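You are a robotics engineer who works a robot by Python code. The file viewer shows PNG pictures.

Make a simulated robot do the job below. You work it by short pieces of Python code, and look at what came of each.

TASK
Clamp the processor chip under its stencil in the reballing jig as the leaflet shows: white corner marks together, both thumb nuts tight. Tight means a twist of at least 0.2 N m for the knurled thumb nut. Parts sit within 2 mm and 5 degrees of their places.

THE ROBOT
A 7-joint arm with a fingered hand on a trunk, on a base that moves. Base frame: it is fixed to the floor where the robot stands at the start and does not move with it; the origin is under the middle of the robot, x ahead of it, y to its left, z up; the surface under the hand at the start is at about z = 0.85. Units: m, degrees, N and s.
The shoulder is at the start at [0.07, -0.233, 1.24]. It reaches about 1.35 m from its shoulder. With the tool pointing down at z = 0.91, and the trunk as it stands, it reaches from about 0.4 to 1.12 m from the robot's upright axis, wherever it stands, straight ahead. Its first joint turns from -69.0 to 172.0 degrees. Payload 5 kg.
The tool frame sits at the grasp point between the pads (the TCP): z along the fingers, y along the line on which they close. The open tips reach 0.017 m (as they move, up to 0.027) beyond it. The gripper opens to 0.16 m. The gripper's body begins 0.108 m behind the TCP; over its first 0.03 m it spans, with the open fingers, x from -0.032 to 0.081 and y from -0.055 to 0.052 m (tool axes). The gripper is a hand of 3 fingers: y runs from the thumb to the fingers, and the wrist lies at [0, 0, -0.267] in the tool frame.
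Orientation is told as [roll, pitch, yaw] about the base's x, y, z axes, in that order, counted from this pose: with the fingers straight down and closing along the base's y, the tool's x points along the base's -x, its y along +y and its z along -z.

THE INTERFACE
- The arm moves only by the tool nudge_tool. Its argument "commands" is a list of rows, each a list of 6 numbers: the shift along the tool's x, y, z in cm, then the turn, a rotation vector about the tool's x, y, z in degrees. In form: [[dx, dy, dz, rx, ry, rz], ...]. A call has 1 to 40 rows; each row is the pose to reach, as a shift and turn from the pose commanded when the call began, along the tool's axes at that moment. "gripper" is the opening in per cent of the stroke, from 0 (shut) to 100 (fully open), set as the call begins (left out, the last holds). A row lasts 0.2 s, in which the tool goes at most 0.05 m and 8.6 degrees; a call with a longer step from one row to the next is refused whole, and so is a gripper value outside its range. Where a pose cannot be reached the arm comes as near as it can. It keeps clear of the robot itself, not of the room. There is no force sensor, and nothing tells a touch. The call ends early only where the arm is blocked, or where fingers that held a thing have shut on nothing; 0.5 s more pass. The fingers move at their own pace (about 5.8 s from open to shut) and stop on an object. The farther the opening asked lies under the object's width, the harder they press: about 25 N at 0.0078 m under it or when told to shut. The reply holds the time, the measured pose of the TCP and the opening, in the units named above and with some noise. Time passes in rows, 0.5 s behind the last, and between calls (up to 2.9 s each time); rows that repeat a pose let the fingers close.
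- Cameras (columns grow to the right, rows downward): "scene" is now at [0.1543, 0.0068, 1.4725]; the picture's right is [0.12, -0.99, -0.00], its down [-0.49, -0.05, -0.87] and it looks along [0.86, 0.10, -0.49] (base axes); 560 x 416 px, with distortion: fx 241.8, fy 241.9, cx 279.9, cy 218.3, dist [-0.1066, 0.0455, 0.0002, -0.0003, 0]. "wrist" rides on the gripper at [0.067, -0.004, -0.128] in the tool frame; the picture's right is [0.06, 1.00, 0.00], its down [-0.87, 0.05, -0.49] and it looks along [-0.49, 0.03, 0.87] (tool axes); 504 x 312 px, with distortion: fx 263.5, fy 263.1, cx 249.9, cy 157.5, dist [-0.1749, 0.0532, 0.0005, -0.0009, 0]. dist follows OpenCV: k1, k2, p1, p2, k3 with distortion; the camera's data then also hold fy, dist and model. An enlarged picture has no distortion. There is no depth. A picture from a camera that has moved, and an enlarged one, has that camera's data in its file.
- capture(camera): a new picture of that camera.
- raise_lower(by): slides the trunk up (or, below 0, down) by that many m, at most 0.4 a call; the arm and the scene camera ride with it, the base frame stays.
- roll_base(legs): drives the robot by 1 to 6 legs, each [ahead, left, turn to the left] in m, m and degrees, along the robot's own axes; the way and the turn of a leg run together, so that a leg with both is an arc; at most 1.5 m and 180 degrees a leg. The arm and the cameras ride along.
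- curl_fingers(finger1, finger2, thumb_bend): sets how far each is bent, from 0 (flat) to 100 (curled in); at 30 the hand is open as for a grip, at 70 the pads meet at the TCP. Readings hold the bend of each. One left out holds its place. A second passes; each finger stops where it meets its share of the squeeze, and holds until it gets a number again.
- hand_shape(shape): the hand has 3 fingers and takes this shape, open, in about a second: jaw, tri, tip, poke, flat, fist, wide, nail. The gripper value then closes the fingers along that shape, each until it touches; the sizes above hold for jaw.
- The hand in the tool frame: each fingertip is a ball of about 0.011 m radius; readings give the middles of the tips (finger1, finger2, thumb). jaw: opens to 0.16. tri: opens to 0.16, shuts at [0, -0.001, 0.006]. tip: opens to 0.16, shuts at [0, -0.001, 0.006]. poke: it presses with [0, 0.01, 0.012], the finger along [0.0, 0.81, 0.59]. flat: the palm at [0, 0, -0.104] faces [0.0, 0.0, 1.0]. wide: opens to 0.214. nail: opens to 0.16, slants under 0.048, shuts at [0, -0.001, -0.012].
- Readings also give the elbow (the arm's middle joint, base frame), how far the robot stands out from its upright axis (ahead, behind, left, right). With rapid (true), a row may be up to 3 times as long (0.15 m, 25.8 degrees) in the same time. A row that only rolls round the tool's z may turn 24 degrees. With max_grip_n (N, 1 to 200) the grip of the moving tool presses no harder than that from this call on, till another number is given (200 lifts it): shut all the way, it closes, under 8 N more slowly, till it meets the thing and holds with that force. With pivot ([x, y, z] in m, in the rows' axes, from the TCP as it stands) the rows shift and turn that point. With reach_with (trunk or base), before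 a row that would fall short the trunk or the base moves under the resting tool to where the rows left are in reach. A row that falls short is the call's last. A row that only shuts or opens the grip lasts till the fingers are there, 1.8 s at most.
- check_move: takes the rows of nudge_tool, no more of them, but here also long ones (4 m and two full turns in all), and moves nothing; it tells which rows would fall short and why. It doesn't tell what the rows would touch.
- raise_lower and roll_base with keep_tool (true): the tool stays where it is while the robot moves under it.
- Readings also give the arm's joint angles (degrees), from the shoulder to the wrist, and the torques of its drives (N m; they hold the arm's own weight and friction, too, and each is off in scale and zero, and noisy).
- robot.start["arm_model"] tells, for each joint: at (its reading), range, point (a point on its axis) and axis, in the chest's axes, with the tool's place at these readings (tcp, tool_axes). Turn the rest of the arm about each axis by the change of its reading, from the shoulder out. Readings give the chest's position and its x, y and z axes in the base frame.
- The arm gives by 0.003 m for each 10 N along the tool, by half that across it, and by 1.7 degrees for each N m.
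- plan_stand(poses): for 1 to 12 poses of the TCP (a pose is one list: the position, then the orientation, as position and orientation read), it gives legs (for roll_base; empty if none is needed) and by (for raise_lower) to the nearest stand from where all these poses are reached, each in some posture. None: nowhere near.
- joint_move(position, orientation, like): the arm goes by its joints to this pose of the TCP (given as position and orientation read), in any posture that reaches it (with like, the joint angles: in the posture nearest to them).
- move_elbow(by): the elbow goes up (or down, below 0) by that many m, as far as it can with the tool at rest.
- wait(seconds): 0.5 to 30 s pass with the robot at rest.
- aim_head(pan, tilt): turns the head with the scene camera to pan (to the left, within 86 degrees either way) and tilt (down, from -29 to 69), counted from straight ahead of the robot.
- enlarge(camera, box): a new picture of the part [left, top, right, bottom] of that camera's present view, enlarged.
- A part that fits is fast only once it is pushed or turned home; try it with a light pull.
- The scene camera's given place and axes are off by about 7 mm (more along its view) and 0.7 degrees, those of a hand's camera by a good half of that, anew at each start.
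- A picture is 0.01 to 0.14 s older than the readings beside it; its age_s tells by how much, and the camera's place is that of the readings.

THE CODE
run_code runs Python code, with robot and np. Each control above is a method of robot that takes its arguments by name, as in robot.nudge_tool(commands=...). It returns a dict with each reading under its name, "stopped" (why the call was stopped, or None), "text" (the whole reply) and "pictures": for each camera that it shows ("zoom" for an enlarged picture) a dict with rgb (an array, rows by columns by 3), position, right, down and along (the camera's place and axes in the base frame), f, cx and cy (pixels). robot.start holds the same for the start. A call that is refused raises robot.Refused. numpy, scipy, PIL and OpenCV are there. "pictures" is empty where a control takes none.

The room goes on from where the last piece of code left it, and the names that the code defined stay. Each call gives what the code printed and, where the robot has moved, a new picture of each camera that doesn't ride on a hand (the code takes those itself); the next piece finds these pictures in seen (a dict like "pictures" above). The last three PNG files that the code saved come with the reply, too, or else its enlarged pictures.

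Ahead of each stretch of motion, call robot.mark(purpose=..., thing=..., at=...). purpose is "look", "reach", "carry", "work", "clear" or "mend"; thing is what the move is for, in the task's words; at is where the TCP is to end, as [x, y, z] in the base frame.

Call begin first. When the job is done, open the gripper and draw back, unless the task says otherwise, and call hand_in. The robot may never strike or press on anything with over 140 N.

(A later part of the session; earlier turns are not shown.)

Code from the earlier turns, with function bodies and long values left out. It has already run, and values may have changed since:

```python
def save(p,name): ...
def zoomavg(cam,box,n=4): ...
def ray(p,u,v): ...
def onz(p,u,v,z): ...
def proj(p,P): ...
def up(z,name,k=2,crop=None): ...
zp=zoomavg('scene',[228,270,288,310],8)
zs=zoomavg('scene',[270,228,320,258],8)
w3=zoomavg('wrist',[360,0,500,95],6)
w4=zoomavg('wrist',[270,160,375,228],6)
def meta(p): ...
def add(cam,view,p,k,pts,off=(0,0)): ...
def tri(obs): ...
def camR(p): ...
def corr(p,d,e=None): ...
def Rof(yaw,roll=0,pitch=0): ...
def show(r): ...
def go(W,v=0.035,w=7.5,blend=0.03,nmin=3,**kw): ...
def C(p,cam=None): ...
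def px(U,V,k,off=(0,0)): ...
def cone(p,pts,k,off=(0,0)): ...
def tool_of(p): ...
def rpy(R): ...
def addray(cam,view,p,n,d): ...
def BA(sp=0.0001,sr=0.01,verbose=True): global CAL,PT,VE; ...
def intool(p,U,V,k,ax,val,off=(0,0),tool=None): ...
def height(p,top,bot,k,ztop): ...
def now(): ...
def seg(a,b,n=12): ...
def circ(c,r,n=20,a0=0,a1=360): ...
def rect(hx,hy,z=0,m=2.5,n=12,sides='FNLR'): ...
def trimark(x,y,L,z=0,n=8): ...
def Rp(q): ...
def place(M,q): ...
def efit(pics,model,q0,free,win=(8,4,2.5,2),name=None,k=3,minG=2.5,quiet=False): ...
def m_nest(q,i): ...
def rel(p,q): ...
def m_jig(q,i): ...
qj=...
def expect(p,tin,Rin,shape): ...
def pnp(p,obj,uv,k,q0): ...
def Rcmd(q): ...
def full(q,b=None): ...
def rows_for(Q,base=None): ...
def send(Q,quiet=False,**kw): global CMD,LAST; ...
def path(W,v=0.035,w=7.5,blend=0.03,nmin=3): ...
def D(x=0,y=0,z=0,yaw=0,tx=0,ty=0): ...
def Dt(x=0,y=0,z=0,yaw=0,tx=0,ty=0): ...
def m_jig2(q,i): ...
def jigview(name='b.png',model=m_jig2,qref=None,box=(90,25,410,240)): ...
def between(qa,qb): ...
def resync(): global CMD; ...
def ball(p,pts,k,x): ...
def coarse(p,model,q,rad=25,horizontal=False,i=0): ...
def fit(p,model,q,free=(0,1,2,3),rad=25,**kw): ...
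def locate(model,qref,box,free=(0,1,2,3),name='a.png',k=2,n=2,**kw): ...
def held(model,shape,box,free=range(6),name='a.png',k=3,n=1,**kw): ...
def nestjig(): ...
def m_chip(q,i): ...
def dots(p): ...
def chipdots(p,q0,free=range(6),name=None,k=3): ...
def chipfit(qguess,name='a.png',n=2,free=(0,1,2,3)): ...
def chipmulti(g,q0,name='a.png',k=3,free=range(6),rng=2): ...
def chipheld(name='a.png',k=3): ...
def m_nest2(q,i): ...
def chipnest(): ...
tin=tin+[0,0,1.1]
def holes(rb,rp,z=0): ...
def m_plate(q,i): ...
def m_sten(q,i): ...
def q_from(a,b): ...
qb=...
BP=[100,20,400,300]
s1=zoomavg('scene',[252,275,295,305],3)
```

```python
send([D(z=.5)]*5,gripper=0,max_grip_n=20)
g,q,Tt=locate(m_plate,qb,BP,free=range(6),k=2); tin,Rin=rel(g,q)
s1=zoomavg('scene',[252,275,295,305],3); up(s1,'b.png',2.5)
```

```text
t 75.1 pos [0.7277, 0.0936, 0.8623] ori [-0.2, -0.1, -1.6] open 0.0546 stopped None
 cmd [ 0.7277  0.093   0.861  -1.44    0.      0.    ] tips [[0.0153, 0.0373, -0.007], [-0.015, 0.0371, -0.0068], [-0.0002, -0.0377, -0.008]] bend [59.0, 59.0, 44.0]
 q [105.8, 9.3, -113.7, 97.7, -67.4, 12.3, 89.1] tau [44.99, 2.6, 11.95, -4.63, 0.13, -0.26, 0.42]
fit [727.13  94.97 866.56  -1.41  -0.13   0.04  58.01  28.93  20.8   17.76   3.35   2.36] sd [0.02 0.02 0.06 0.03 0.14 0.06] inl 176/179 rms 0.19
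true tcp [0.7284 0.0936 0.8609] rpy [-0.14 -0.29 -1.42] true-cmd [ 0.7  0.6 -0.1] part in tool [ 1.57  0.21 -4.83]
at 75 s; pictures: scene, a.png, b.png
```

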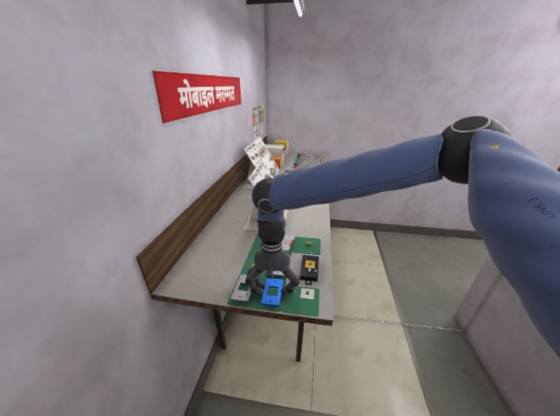

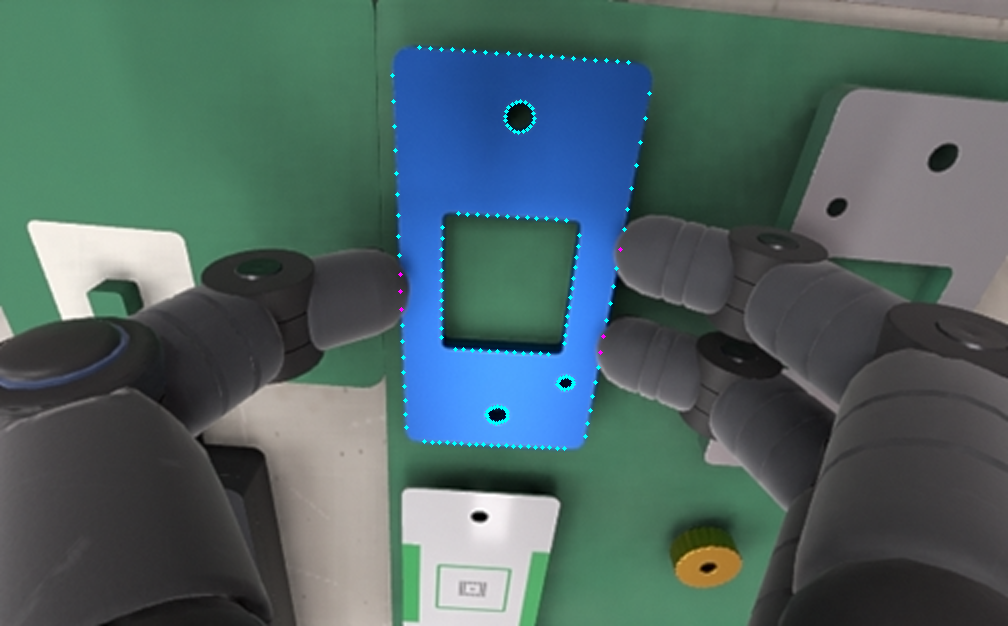

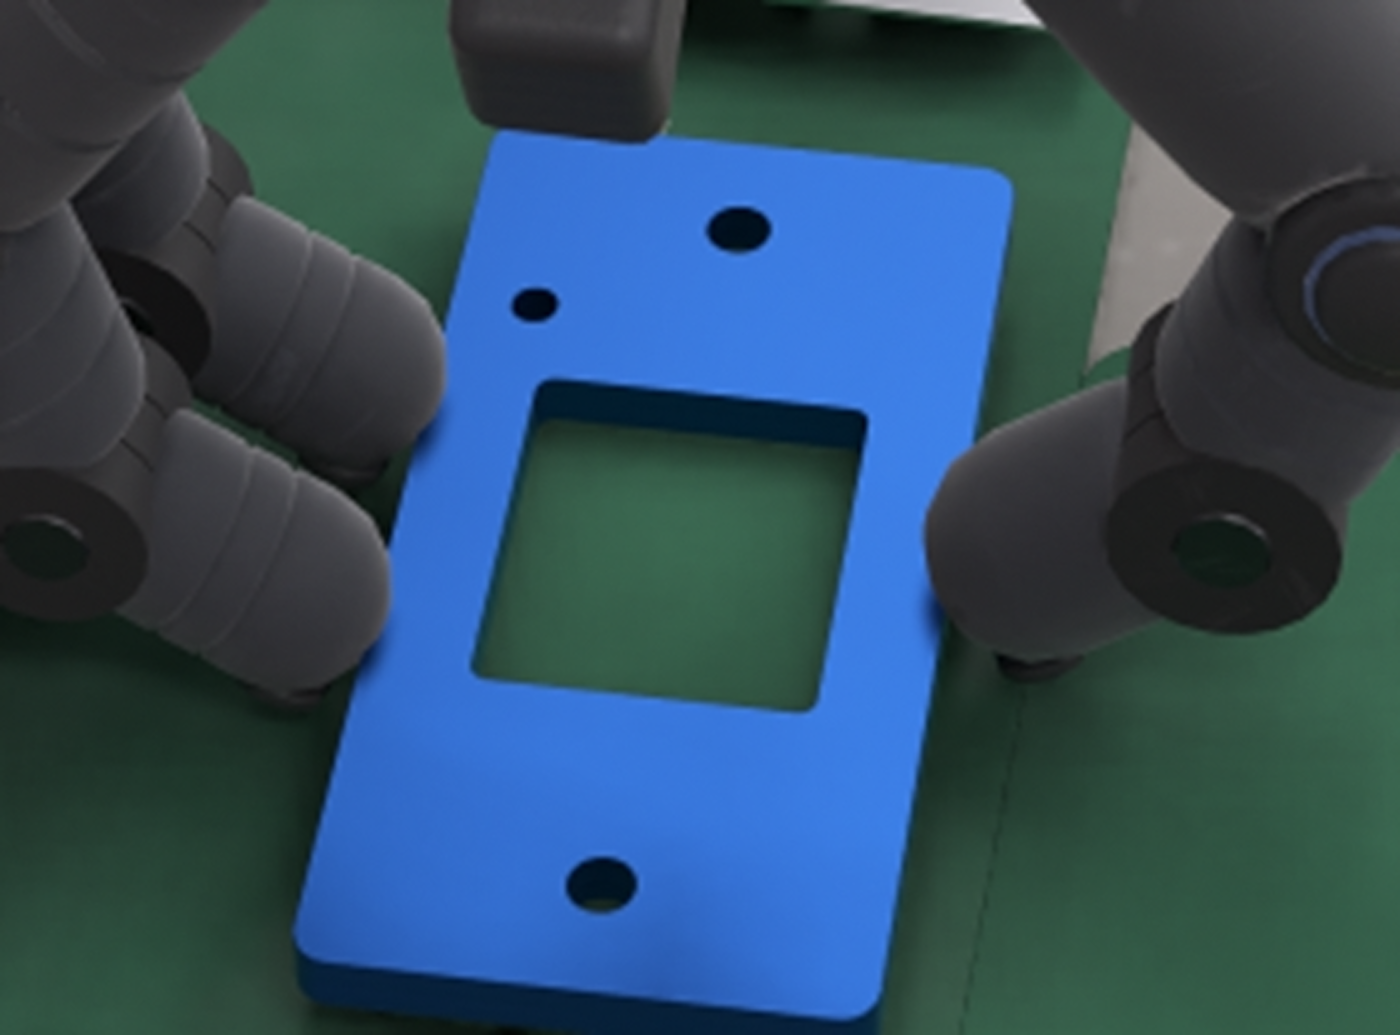

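```python
robot.mark(purpose='carry',thing='blue spacer plate',at=[0.8654,-0.0296,0.871])
send([D(z=.5),D(z=1),D(z=1.5),D(z=1.5),D(z=1.5)])
g,q=held(m_plate,qb[6:],BP,k=2)
s1=zoomavg('scene',[252,275,295,305],1); up(s1,'b.png',2.5)
```

```text
t 76.2 pos [0.7276, 0.0932, 0.8634] ori [-0.2, -0.1, -1.6] open 0.0546 stopped None
 cmd [ 0.7277  0.093   0.8625 -1.44    0.      0.    ] tips [[0.0153, 0.0385, -0.0071], [-0.015, 0.0371, -0.0068], [-0.0002, -0.0377, -0.008]] bend [59.0, 59.0, 44.0]
 q [105.8, 9.4, -113.7, 97.7, -67.4, 12.3, 89.0] tau [46.71, 4.06, 11.72, -4.72, -0.66, -0.06, 0.39]
fit [727.14  93.31 866.38  -1.45  -0.2    0.01  58.01  28.93  20.8   17.76   3.35   2.36] sd [0.02 0.02 0.06 0.03 0.14 0.05] inl 176/180 rms 0.18
in tool [ 1.52  0.61 -4.39]
at 76 s; pictures: scene, a.png, b.png
```

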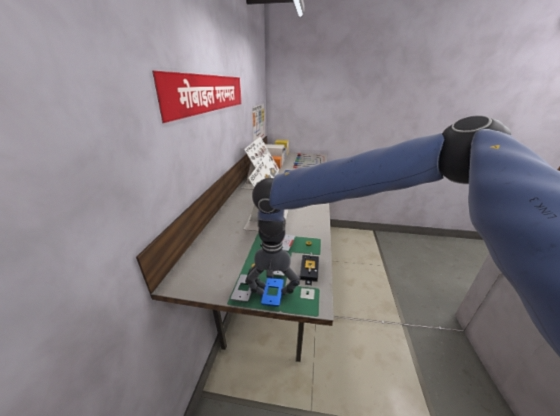

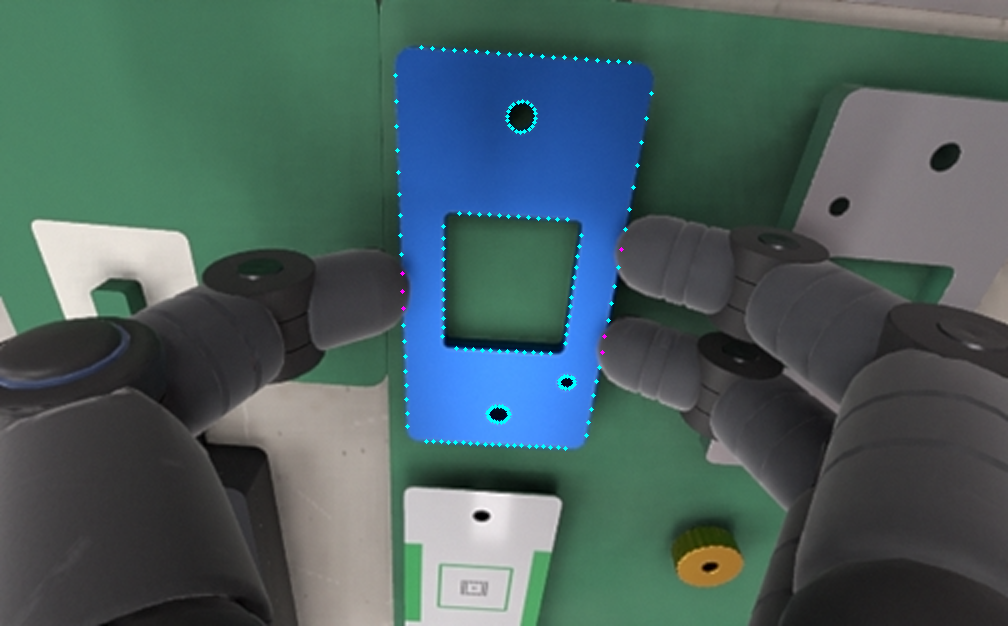

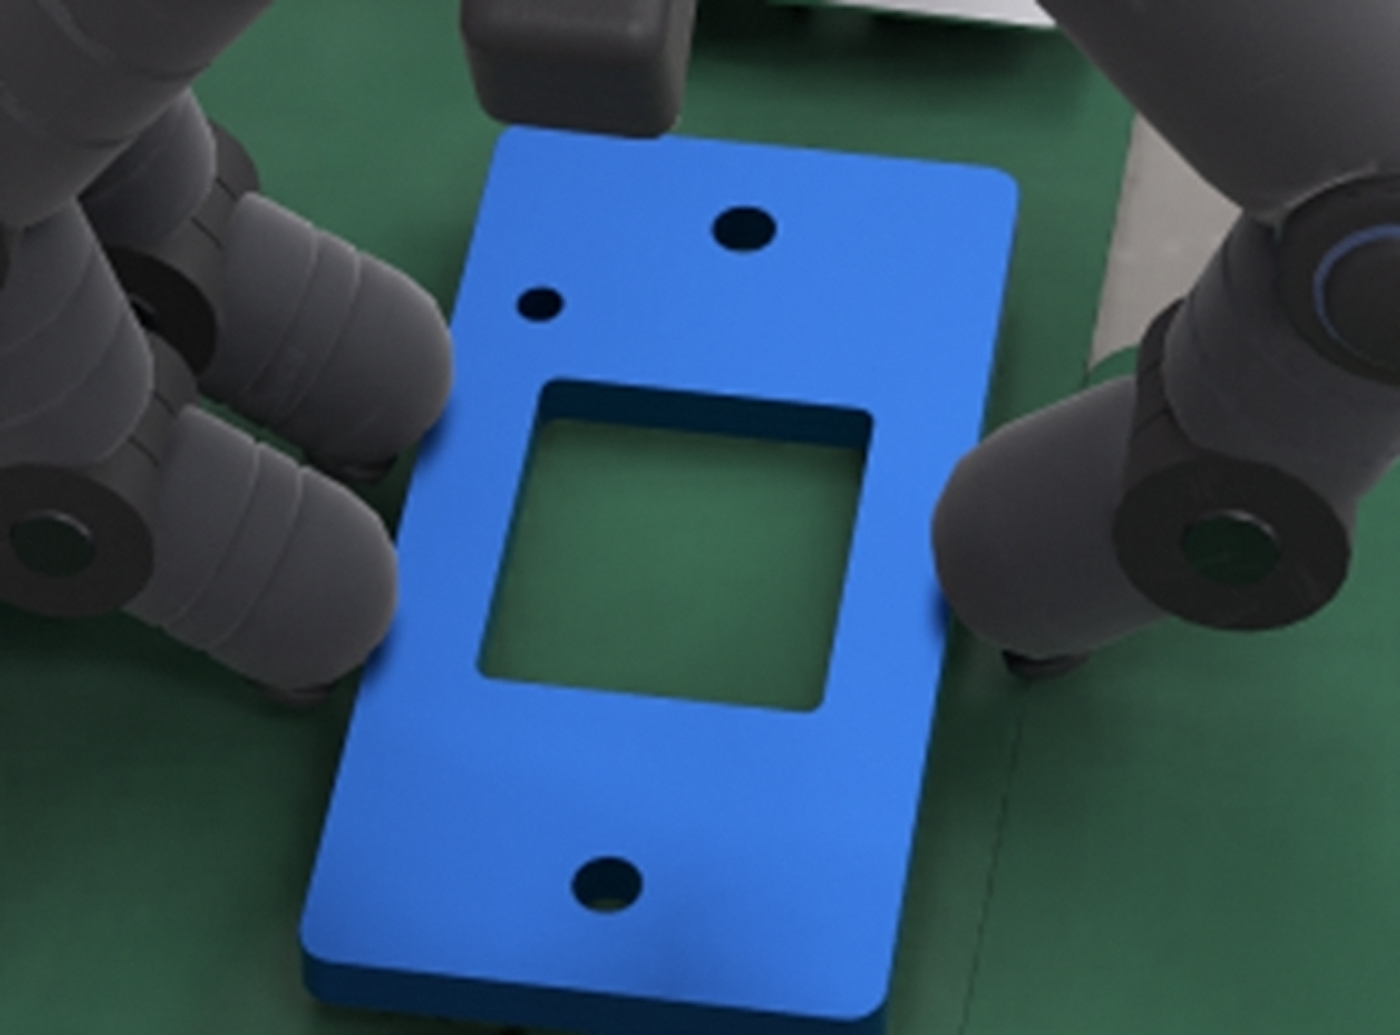

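```python
send([D(z=.7),D(z=1.4),D(z=2.2),D(z=3)])
g,q=held(m_plate,qb[6:],BP,k=2)
s1=zoomavg('scene',[252,275,295,305],1); up(s1,'b.png',2.5)
```

```text
t 77.5 pos [0.7282, 0.0911, 0.8666] ori [-0.3, -0.1, -1.4] open 0.0536 stopped None
 cmd [ 0.7277  0.093   0.8655 -1.44    0.      0.    ] tips [[0.015, 0.0362, -0.0074], [-0.0149, 0.0362, -0.0083], [0.0002, -0.036, -0.0095]] bend [60.0, 60.0, 46.0]
 q [106.0, 9.4, -113.5, 97.8, -67.6, 12.5, 89.1] tau [46.89, 1.95, 13.16, -5.42, 0.16, 0.05, 0.36]
fit [726.21  93.39 865.33  -1.44  -0.18   0.16  58.01  28.93  20.8   17.76   3.35   2.36] sd [0.02 0.02 0.06 0.03 0.14 0.06] inl 173/176 rms 0.18
in tool [ 1.3   0.51 -1.08]
at 77 s; pictures: scene, a.png, b.png
```

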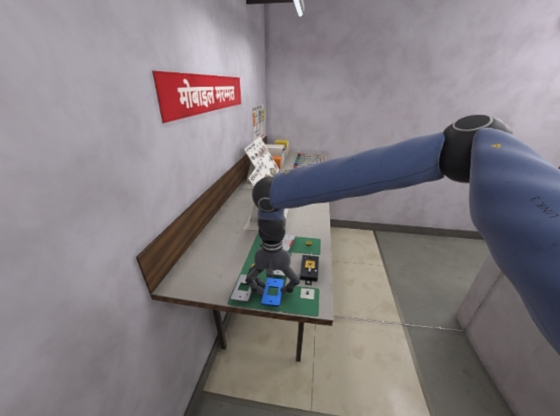

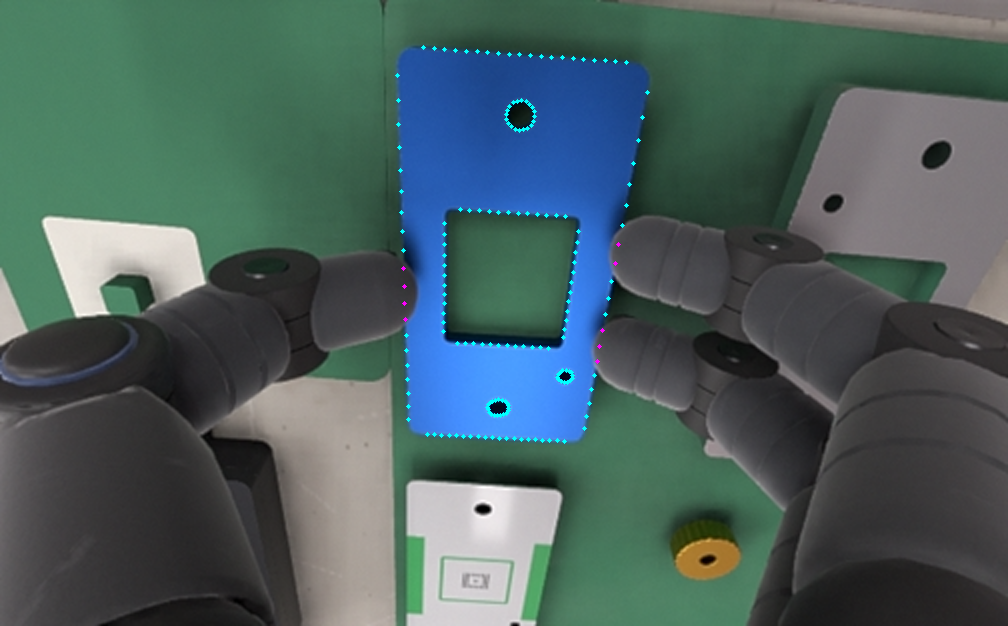

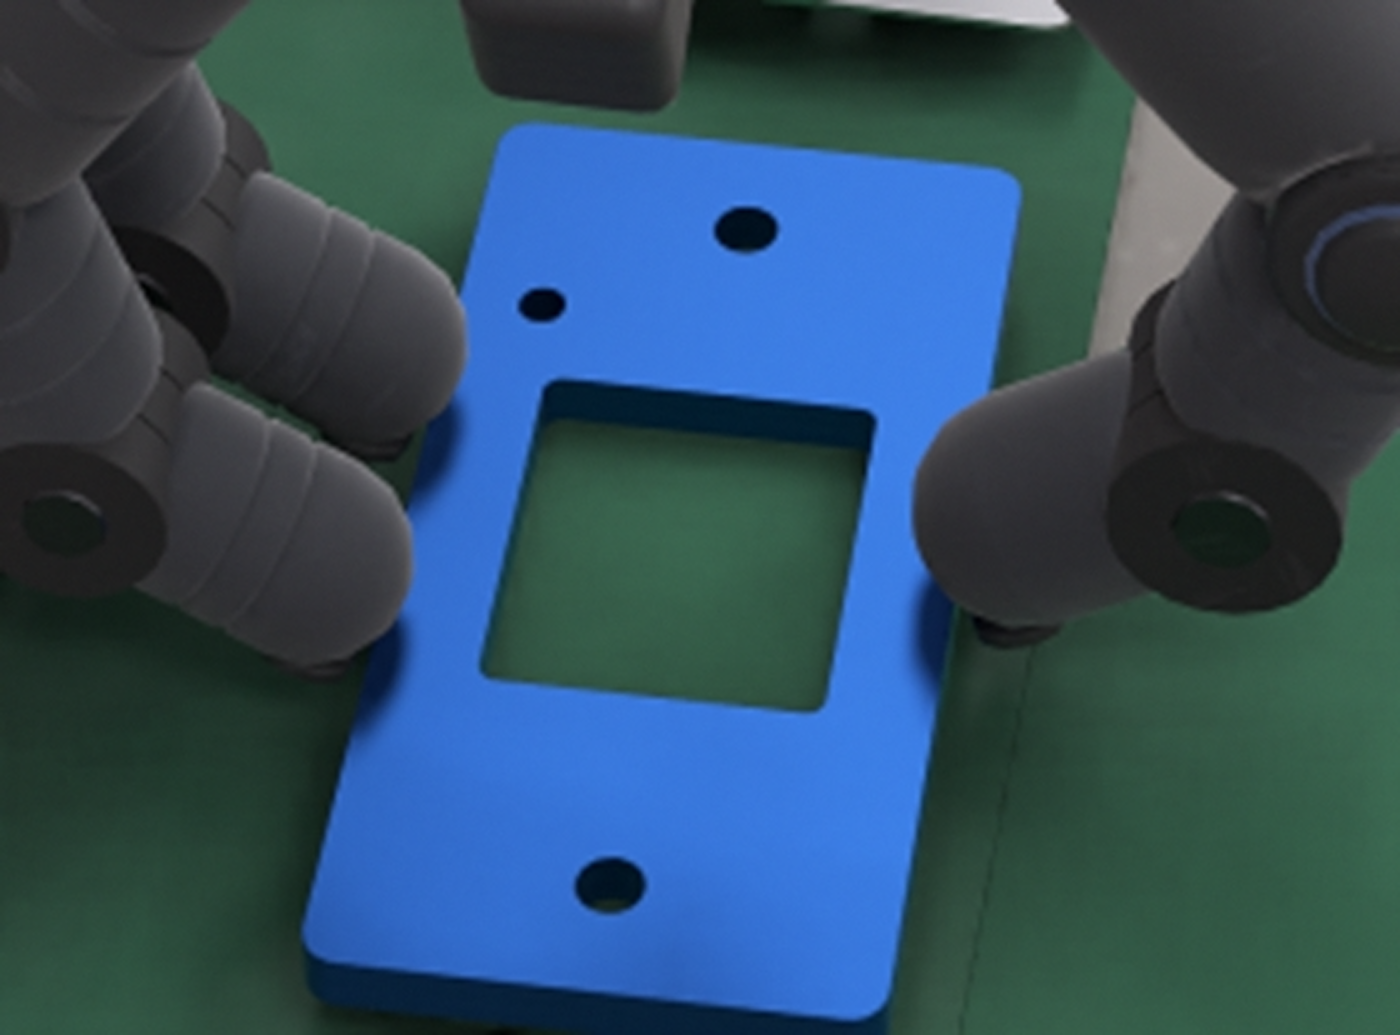

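```python
robot.mark(purpose='mend',thing='blue spacer plate',at=[0.7277,0.093,0.864])
send([D(z=-.6),D(z=-1.1),D(z=-1.4),D(z=-1.4),D(z=-1.4)])
tin,Rin=rel(g,q); g,q=held(m_plate,qb[6:],BP,k=2)
s1=zoomavg('scene',[252,275,295,305],1); up(s1,'b.png',2.5)
g2=zoomavg('wrist',[160,115,340,200],1); g2['rgb']*=1.6; up(g2,'c.png',3)
```

```text
t 78.6 pos [0.7285, 0.0911, 0.865] ori [-0.2, -0.1, -1.4] open 0.0507 stopped None
 cmd [ 0.7277  0.093   0.8641 -1.44    0.      0.    ] tips [[0.0154, 0.0361, -0.009], [-0.0149, 0.0354, -0.01], [-0.0001, -0.0353, -0.0109]] bend [61.0, 61.0, 50.0]
 q [105.9, 9.6, -113.6, 97.8, -67.5, 12.4, 88.9] tau [45.47, 3.61, 11.94, -4.43, -0.67, 0.05, 0.39]
fit [728.03  92.94 865.72  -1.45  -0.45   0.1   58.01  28.93  20.8   17.76   3.35   2.36] sd [0.02 0.02 0.06 0.03 0.15 0.06] inl 173/175 rms 0.19
in tool [ 2.06  1.15 -2.08]
at 79 s; pictures: scene, a.png, b.png, c.png
```

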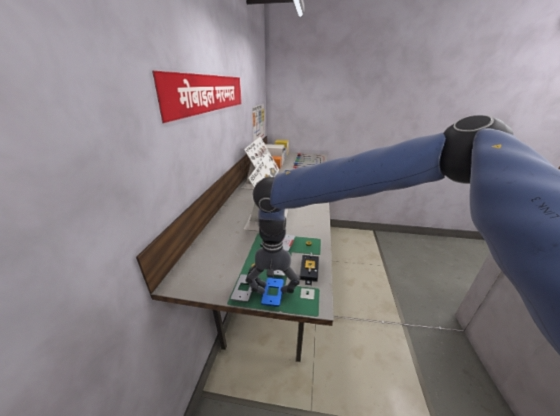

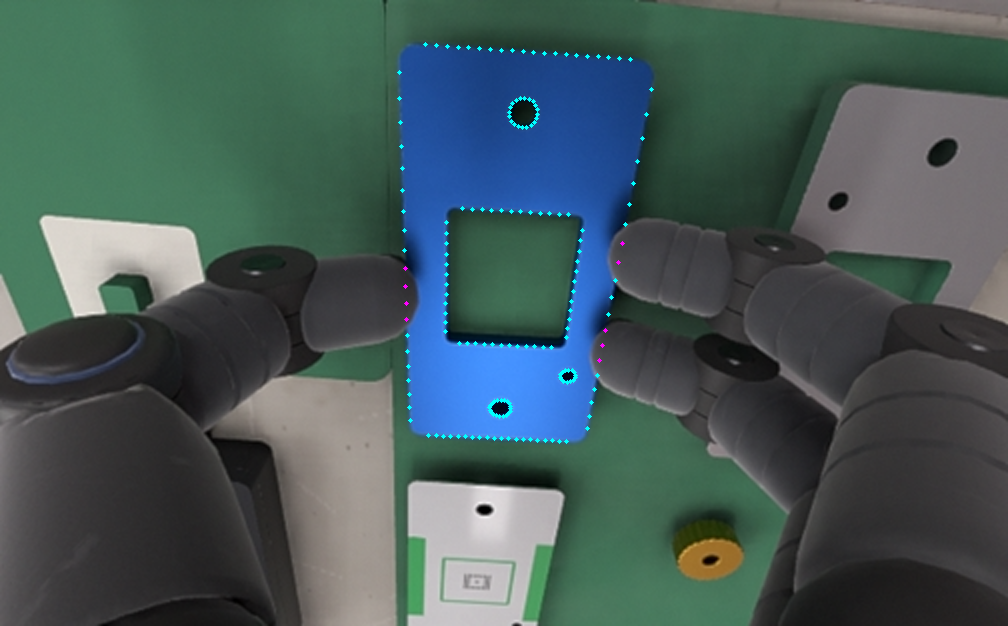

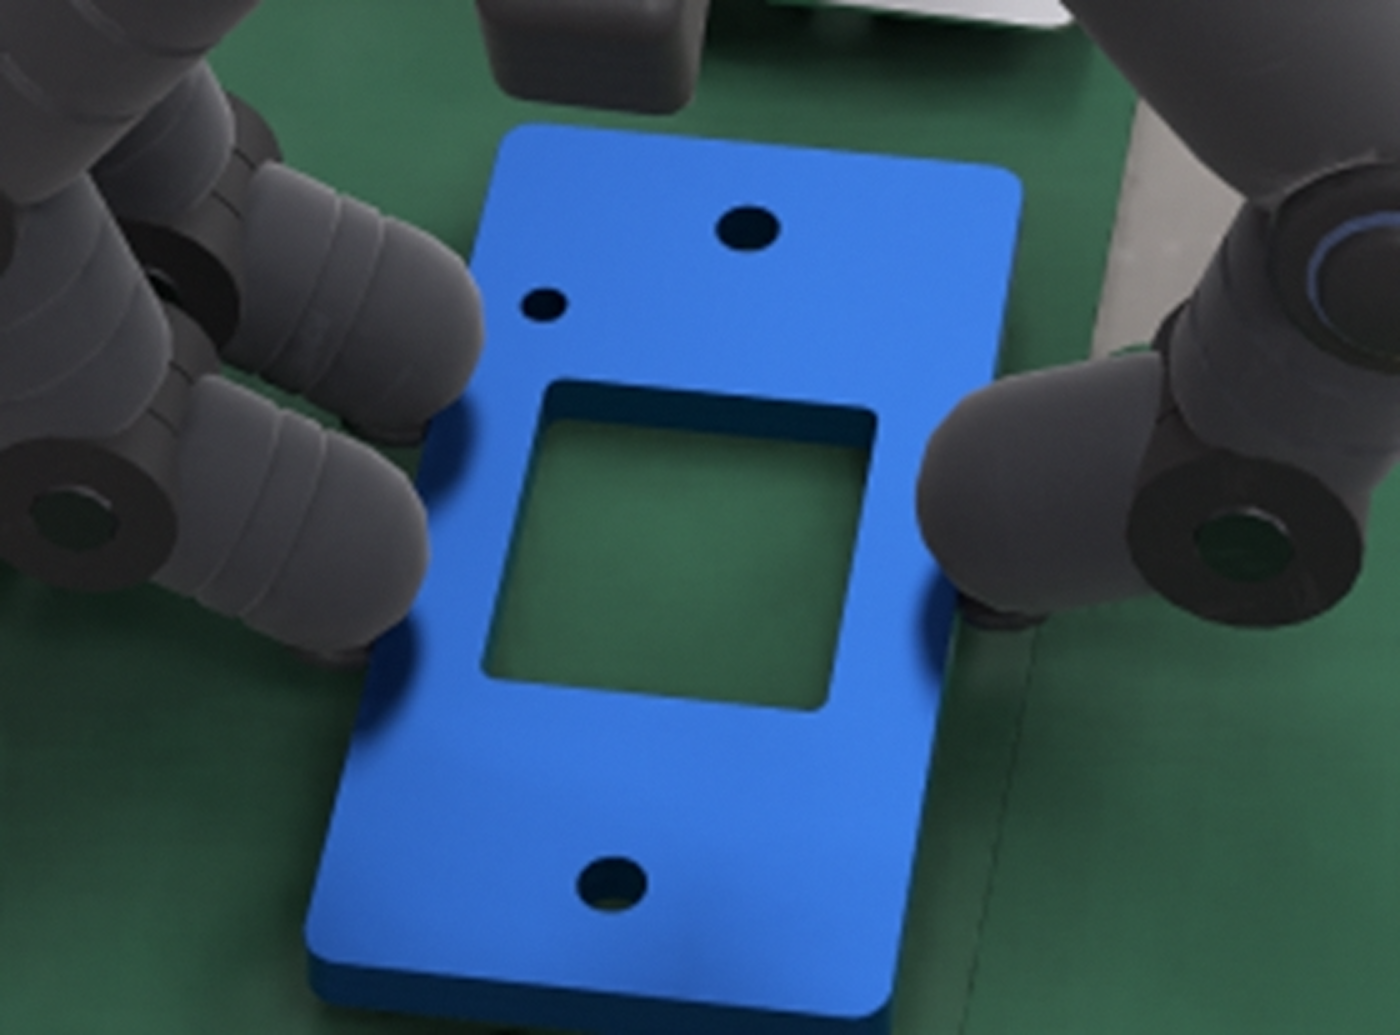

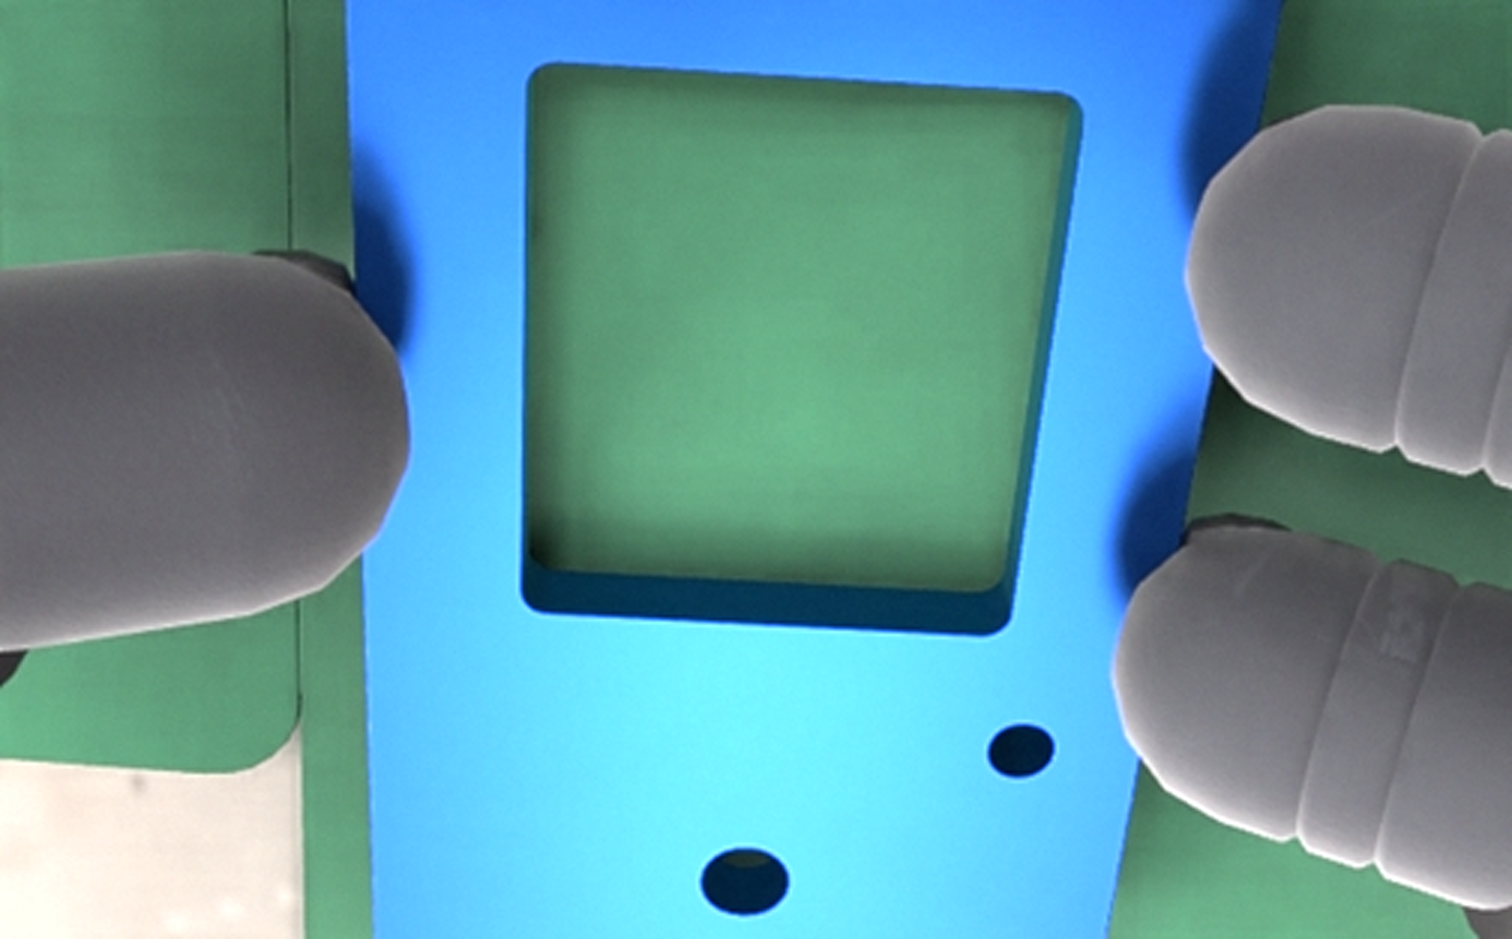

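```python
robot.mark(purpose='carry',thing='blue spacer plate',at=[0.8654,-0.0296,0.874])
tin,Rin=rel(g,q)
send([D(z=.5),D(z=1.5),D(z=3),D(z=5)])
g,q=held(m_plate,qb[6:],BP,k=2)
s1=zoomavg('scene',[252,275,295,305],1); up(s1,'b.png',2.5)
```

```text
t 79.9 pos [0.729, 0.0933, 0.8686] ori [-0.2, -0.1, -1.5] open 0.0503 stopped None
 cmd [ 0.7277  0.093   0.8691 -1.44    0.      0.    ] tips [[0.015, 0.0344, -0.01], [-0.0149, 0.0354, -0.01], [-0.0001, -0.0353, -0.0109]] bend [61.0, 61.0, 50.0]
 q [106.1, 9.5, -113.4, 97.7, -67.8, 12.7, 89.0] tau [48.17, 2.16, 13.58, -5.74, -0.09, 0.07, 0.36]
fit [726.54  94.24 870.54  -1.57  -1.52  -0.07  58.01  28.93  20.8   17.76   3.35   2.36] sd [0.03 0.02 0.08 0.04 0.18 0.08] inl 172/176 rms 0.22
in tool [ 2.03  1.22 -2.27]
at 80 s; pictures: scene, a.png, b.png
```

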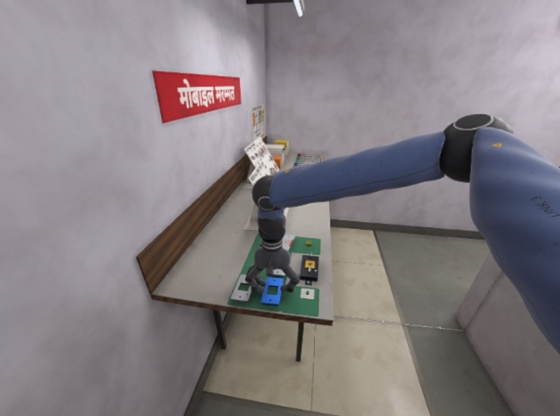

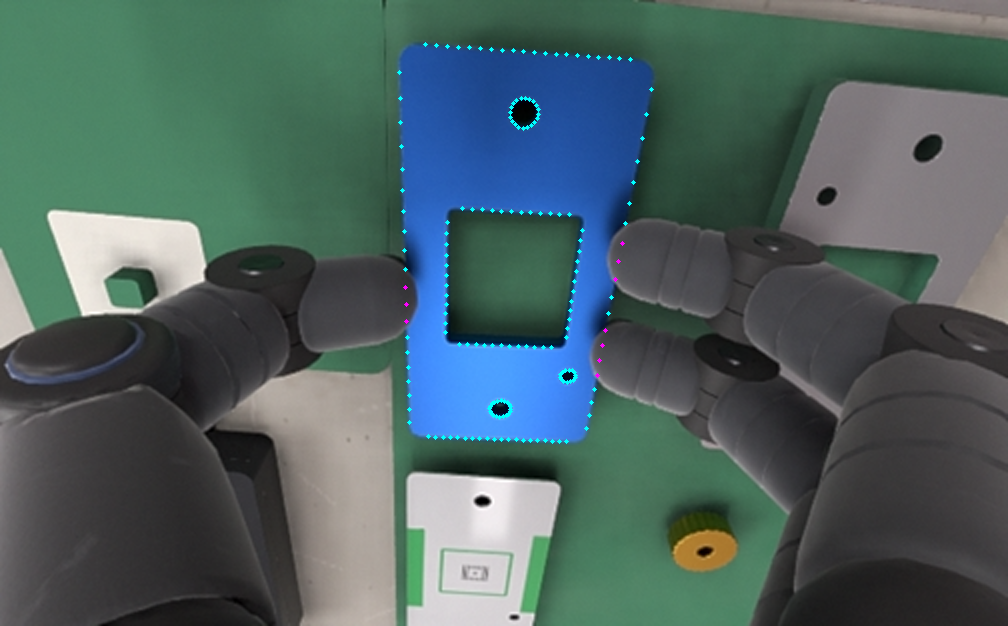

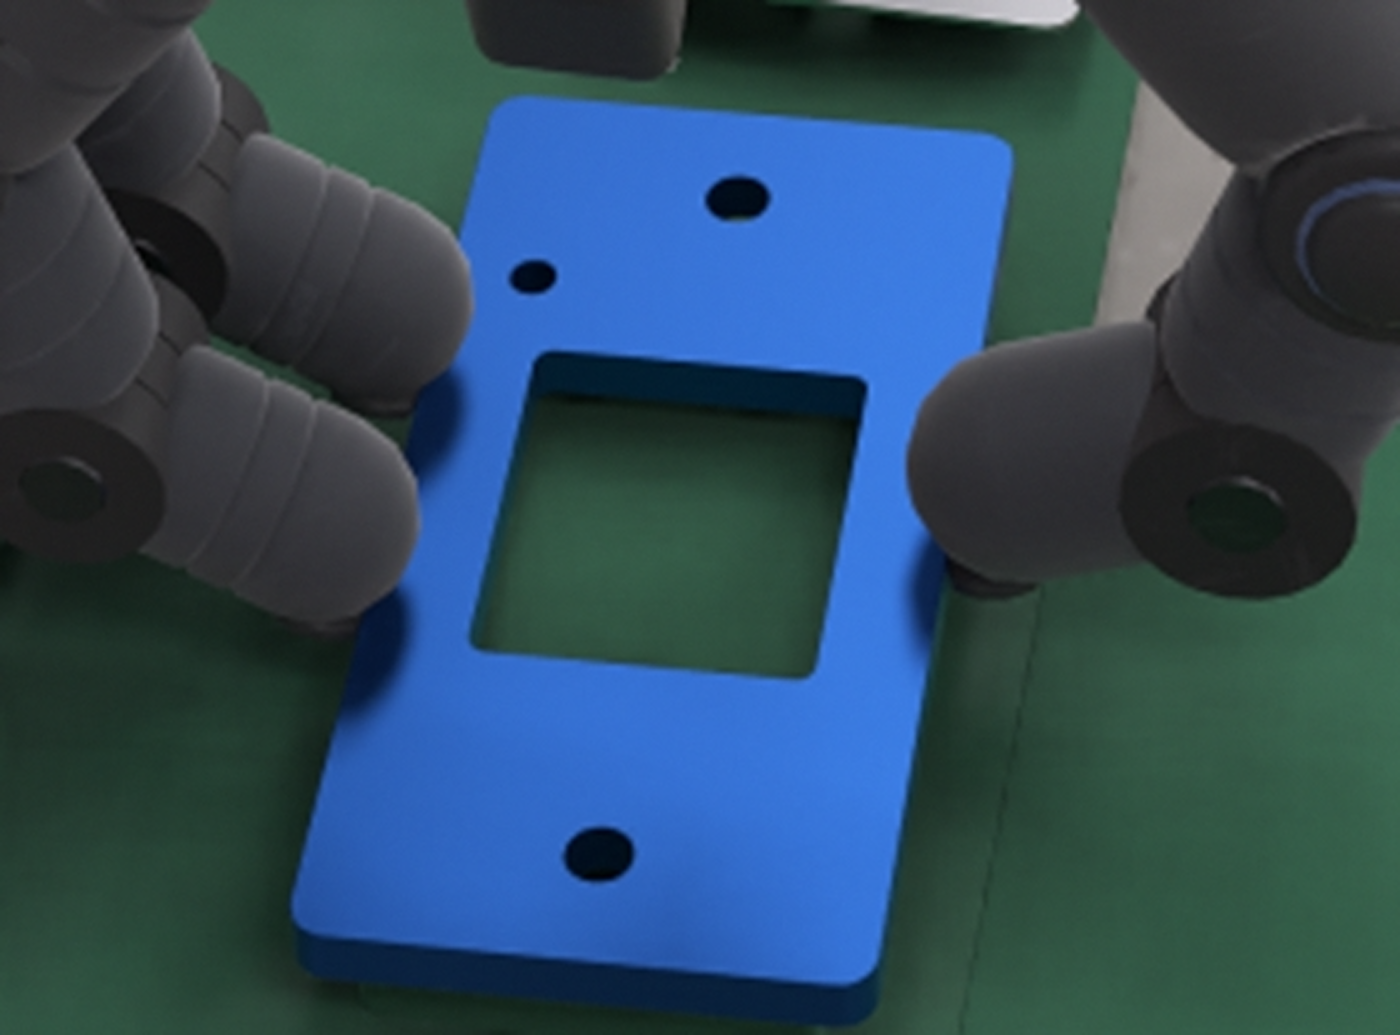

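```python
tin,Rin=rel(g,q)
r=go([[.731,.091,.884,-1.5,-.3],[.775,.055,.908,-2,-1.0],[.8674,-.0309,.908,-2.85,-1.4],[.8674,-.0309,.903,-2.85,-1.4]],v=.011,blend=.012)
g,q=held(m_plate,qb[6:],[100,0,400,300],k=3,n=3)
s1=zoomavg('scene',[288,243,332,287],3); up(s1,'b.png',2.5)
g2=zoomavg('wrist',[200,5,330,100],3); g2['rgb']*=1.3; up(g2,'c.png',3)
```

```text
t 84.5 pos [0.8698, -0.0316, 0.904] ori [1.2, -0.3, -2.8] open 0.0505 stopped None
 cmd [ 0.8674 -0.0309  0.903  -2.85   -1.4     0.    ] tips [[0.015, 0.0344, -0.01], [-0.0149, 0.0354, -0.01], [-0.0001, -0.0353, -0.0109]] bend [61.0, 61.0, 50.0]
 q [108.5, 15.8, -118.6, 83.8, -67.2, 19.9, 70.6] tau [52.04, -0.5, 12.91, -7.99, 0.25, -0.1, 0.5]
fit [867.69 -29.79 905.65  -2.99  -0.13  -0.48  58.01  28.93  20.8   17.76   3.35   2.36] sd [0.06 0.04 0.13 0.06 0.26 0.11] inl 168/175 rms 0.32
in tool [ 2.12  1.46 -1.89]
at 85 s; pictures: scene, a.png, b.png, c.png
```

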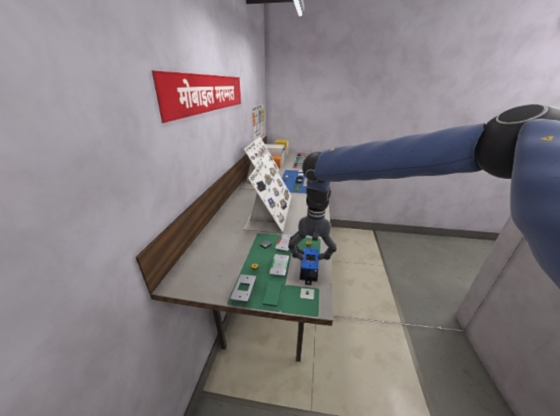

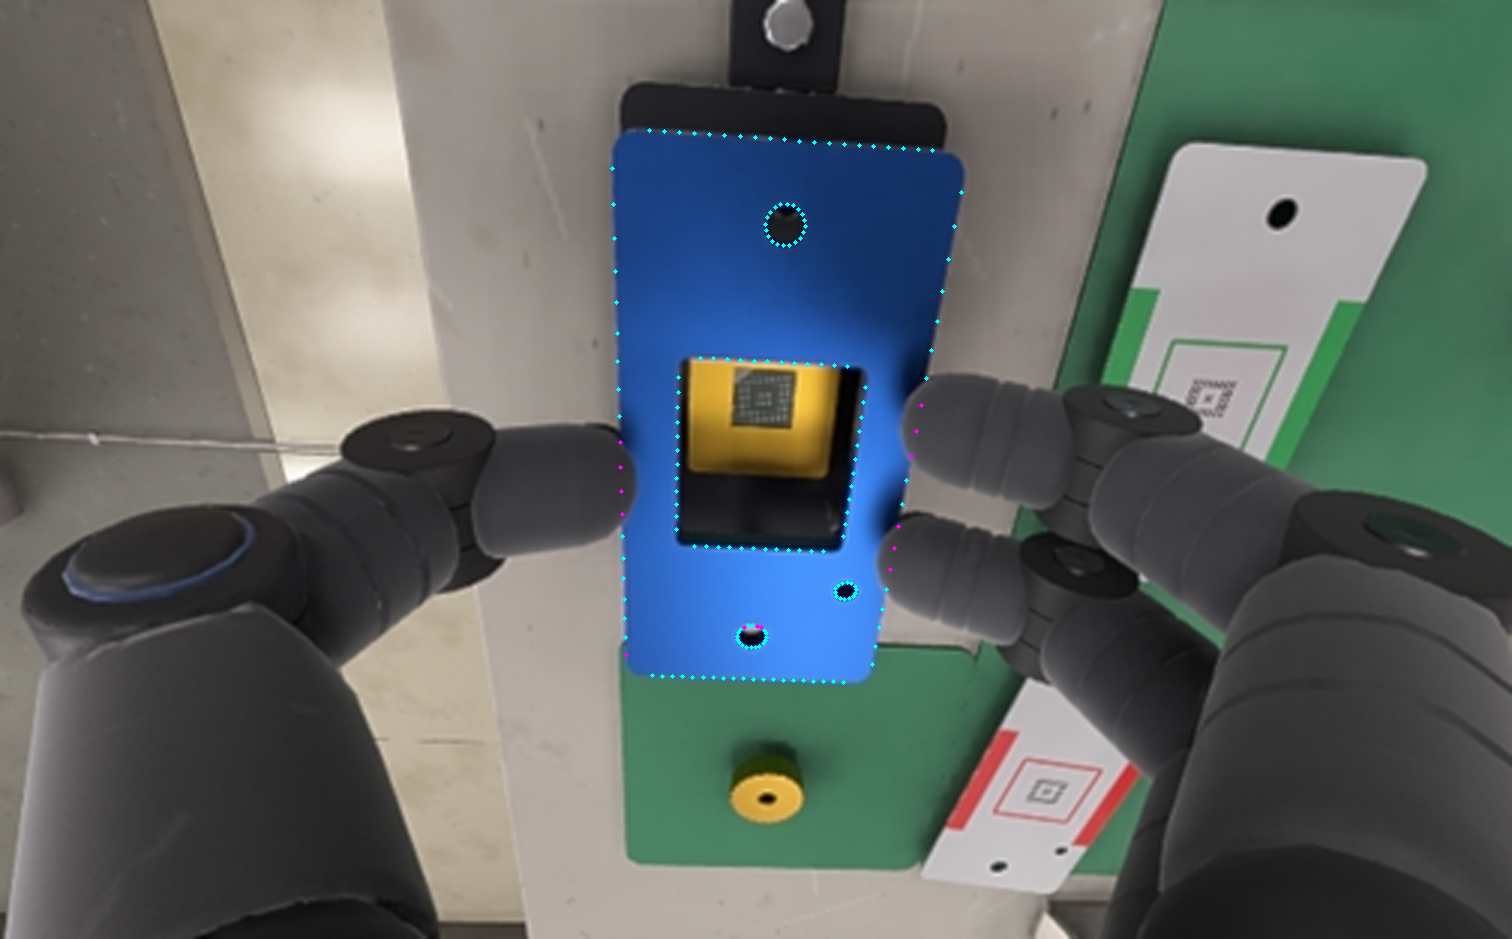

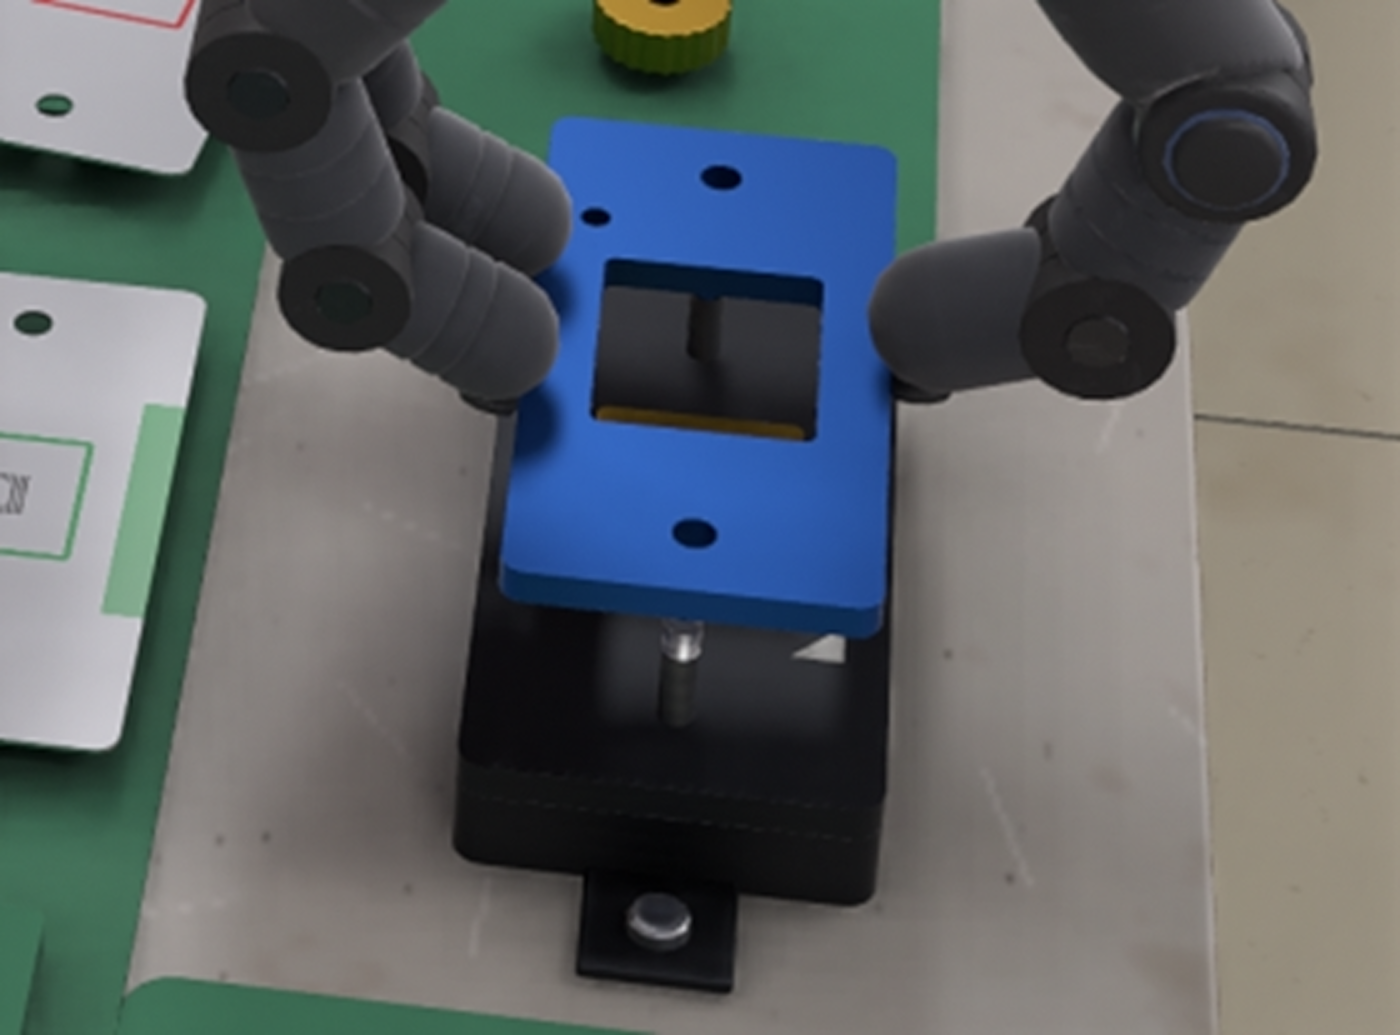

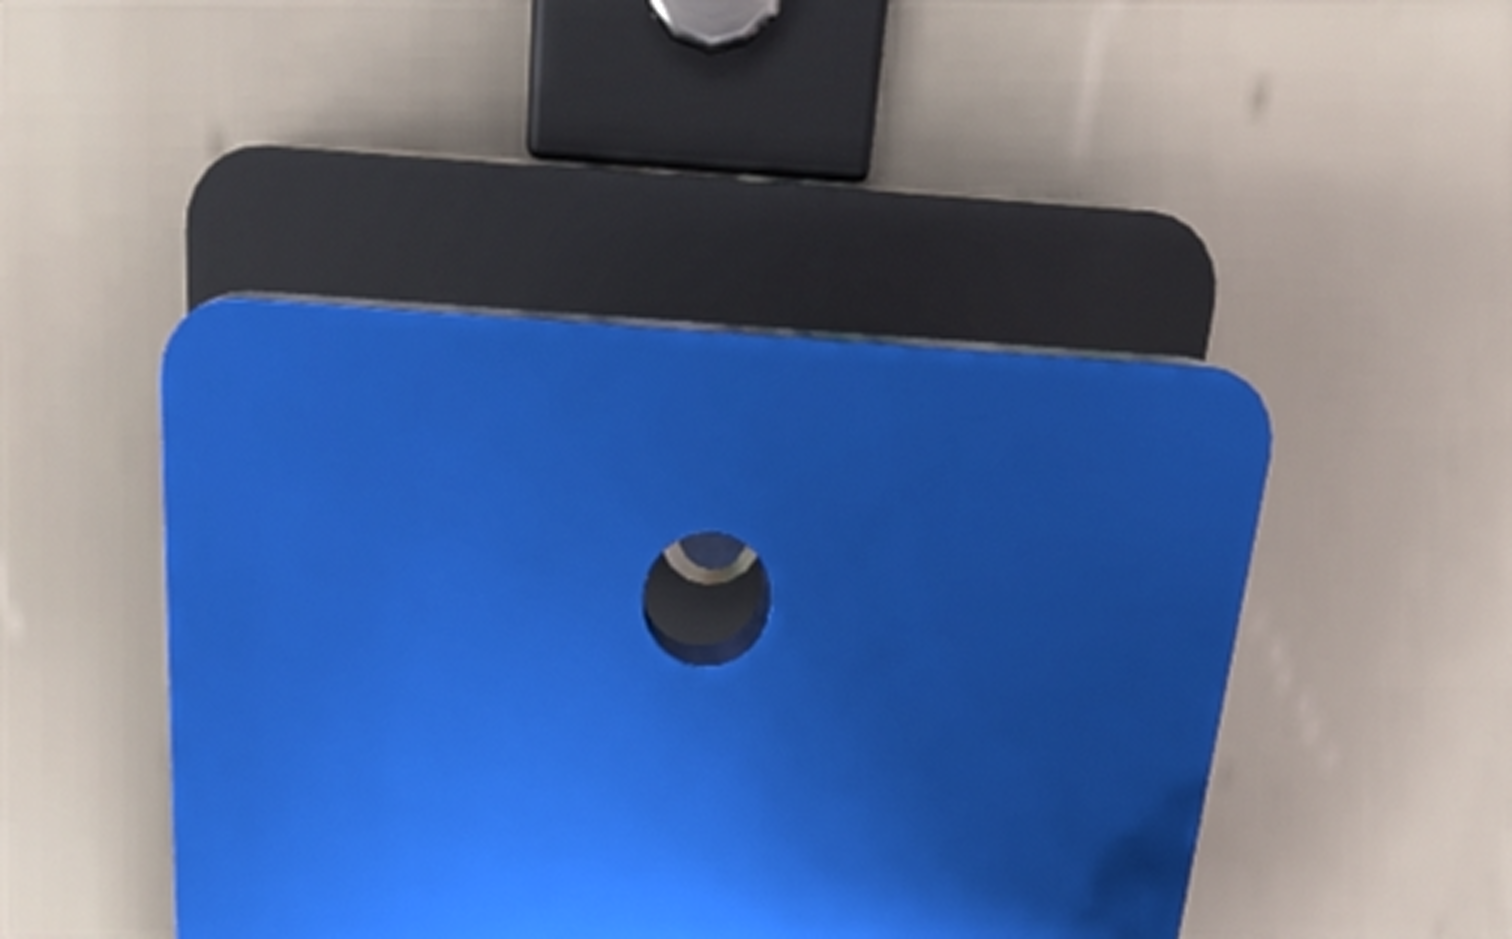

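```python
qj[3]=-2.93
def m_jig3(q,i): return np.vstack([seg((-62,-27,0),(-62,-15,0),10),seg((-62,15,0),(-62,27,0),10),seg((-57,33,0),(-53,33,0),8),seg((-57,-33,0),(-53,-33,0),8),circ((-57,28,0),5,8,100,170),circ((-57,-28,0),5,8,190,260)])
def platejig(model,shape,n=3):
    g=zoomavg('wrist',[130,25,380,245],n); g2=zoomavg('wrist',[185,5,345,105],n); g3=zoomavg('wrist',[195,165,315,240],n)
    q=fit(g,model,expect(g,tin,Rin,shape),range(6),quiet=True,rad=10); q=efit([g,g2,g3],model,q,range(6),win=(3,2,2),name='a.png',k=1.5)
    qjj=fit(g2,m_jig3,qj,(0,1,2),name='b.png',k=2,rad=15); b=between(q,qjj); print('in tool',rel(g,q)[0].round(2),'plate in jig',b.round(2)); return g,q,b
g,q,b=platejig(m_plate,qb[6:]); tin,Rin=rel(g,q)
print('stud top',between(np.r_[onz(C(g2),*px(713,531,3),.896)*1000,0,0,0],q)[:3])
```

```text
fit [867.54 -29.66 906.12  -2.96  -0.14  -0.28  58.01  28.93  20.8   17.76   3.35   2.36] sd [0.02 0.03 0.08 0.03 0.09 0.07] inl 283/301 rms 0.44
fit [865.72 -28.86 870.69  -2.93   0.     0.    62.01  33.01  20.51  17.55  29.08  25.66   8.7 ] sd [0.01 0.01 0.04] inl 52/52 rms 0.17
in tool [ 2.27  1.59 -2.36] plate in jig [ 1.87 -0.71 35.43 -0.03 -0.14 -0.28]
stud top [-46.7705604    0.77561434  -9.89069091]
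at 85 s; pictures: a.png, b.png
```

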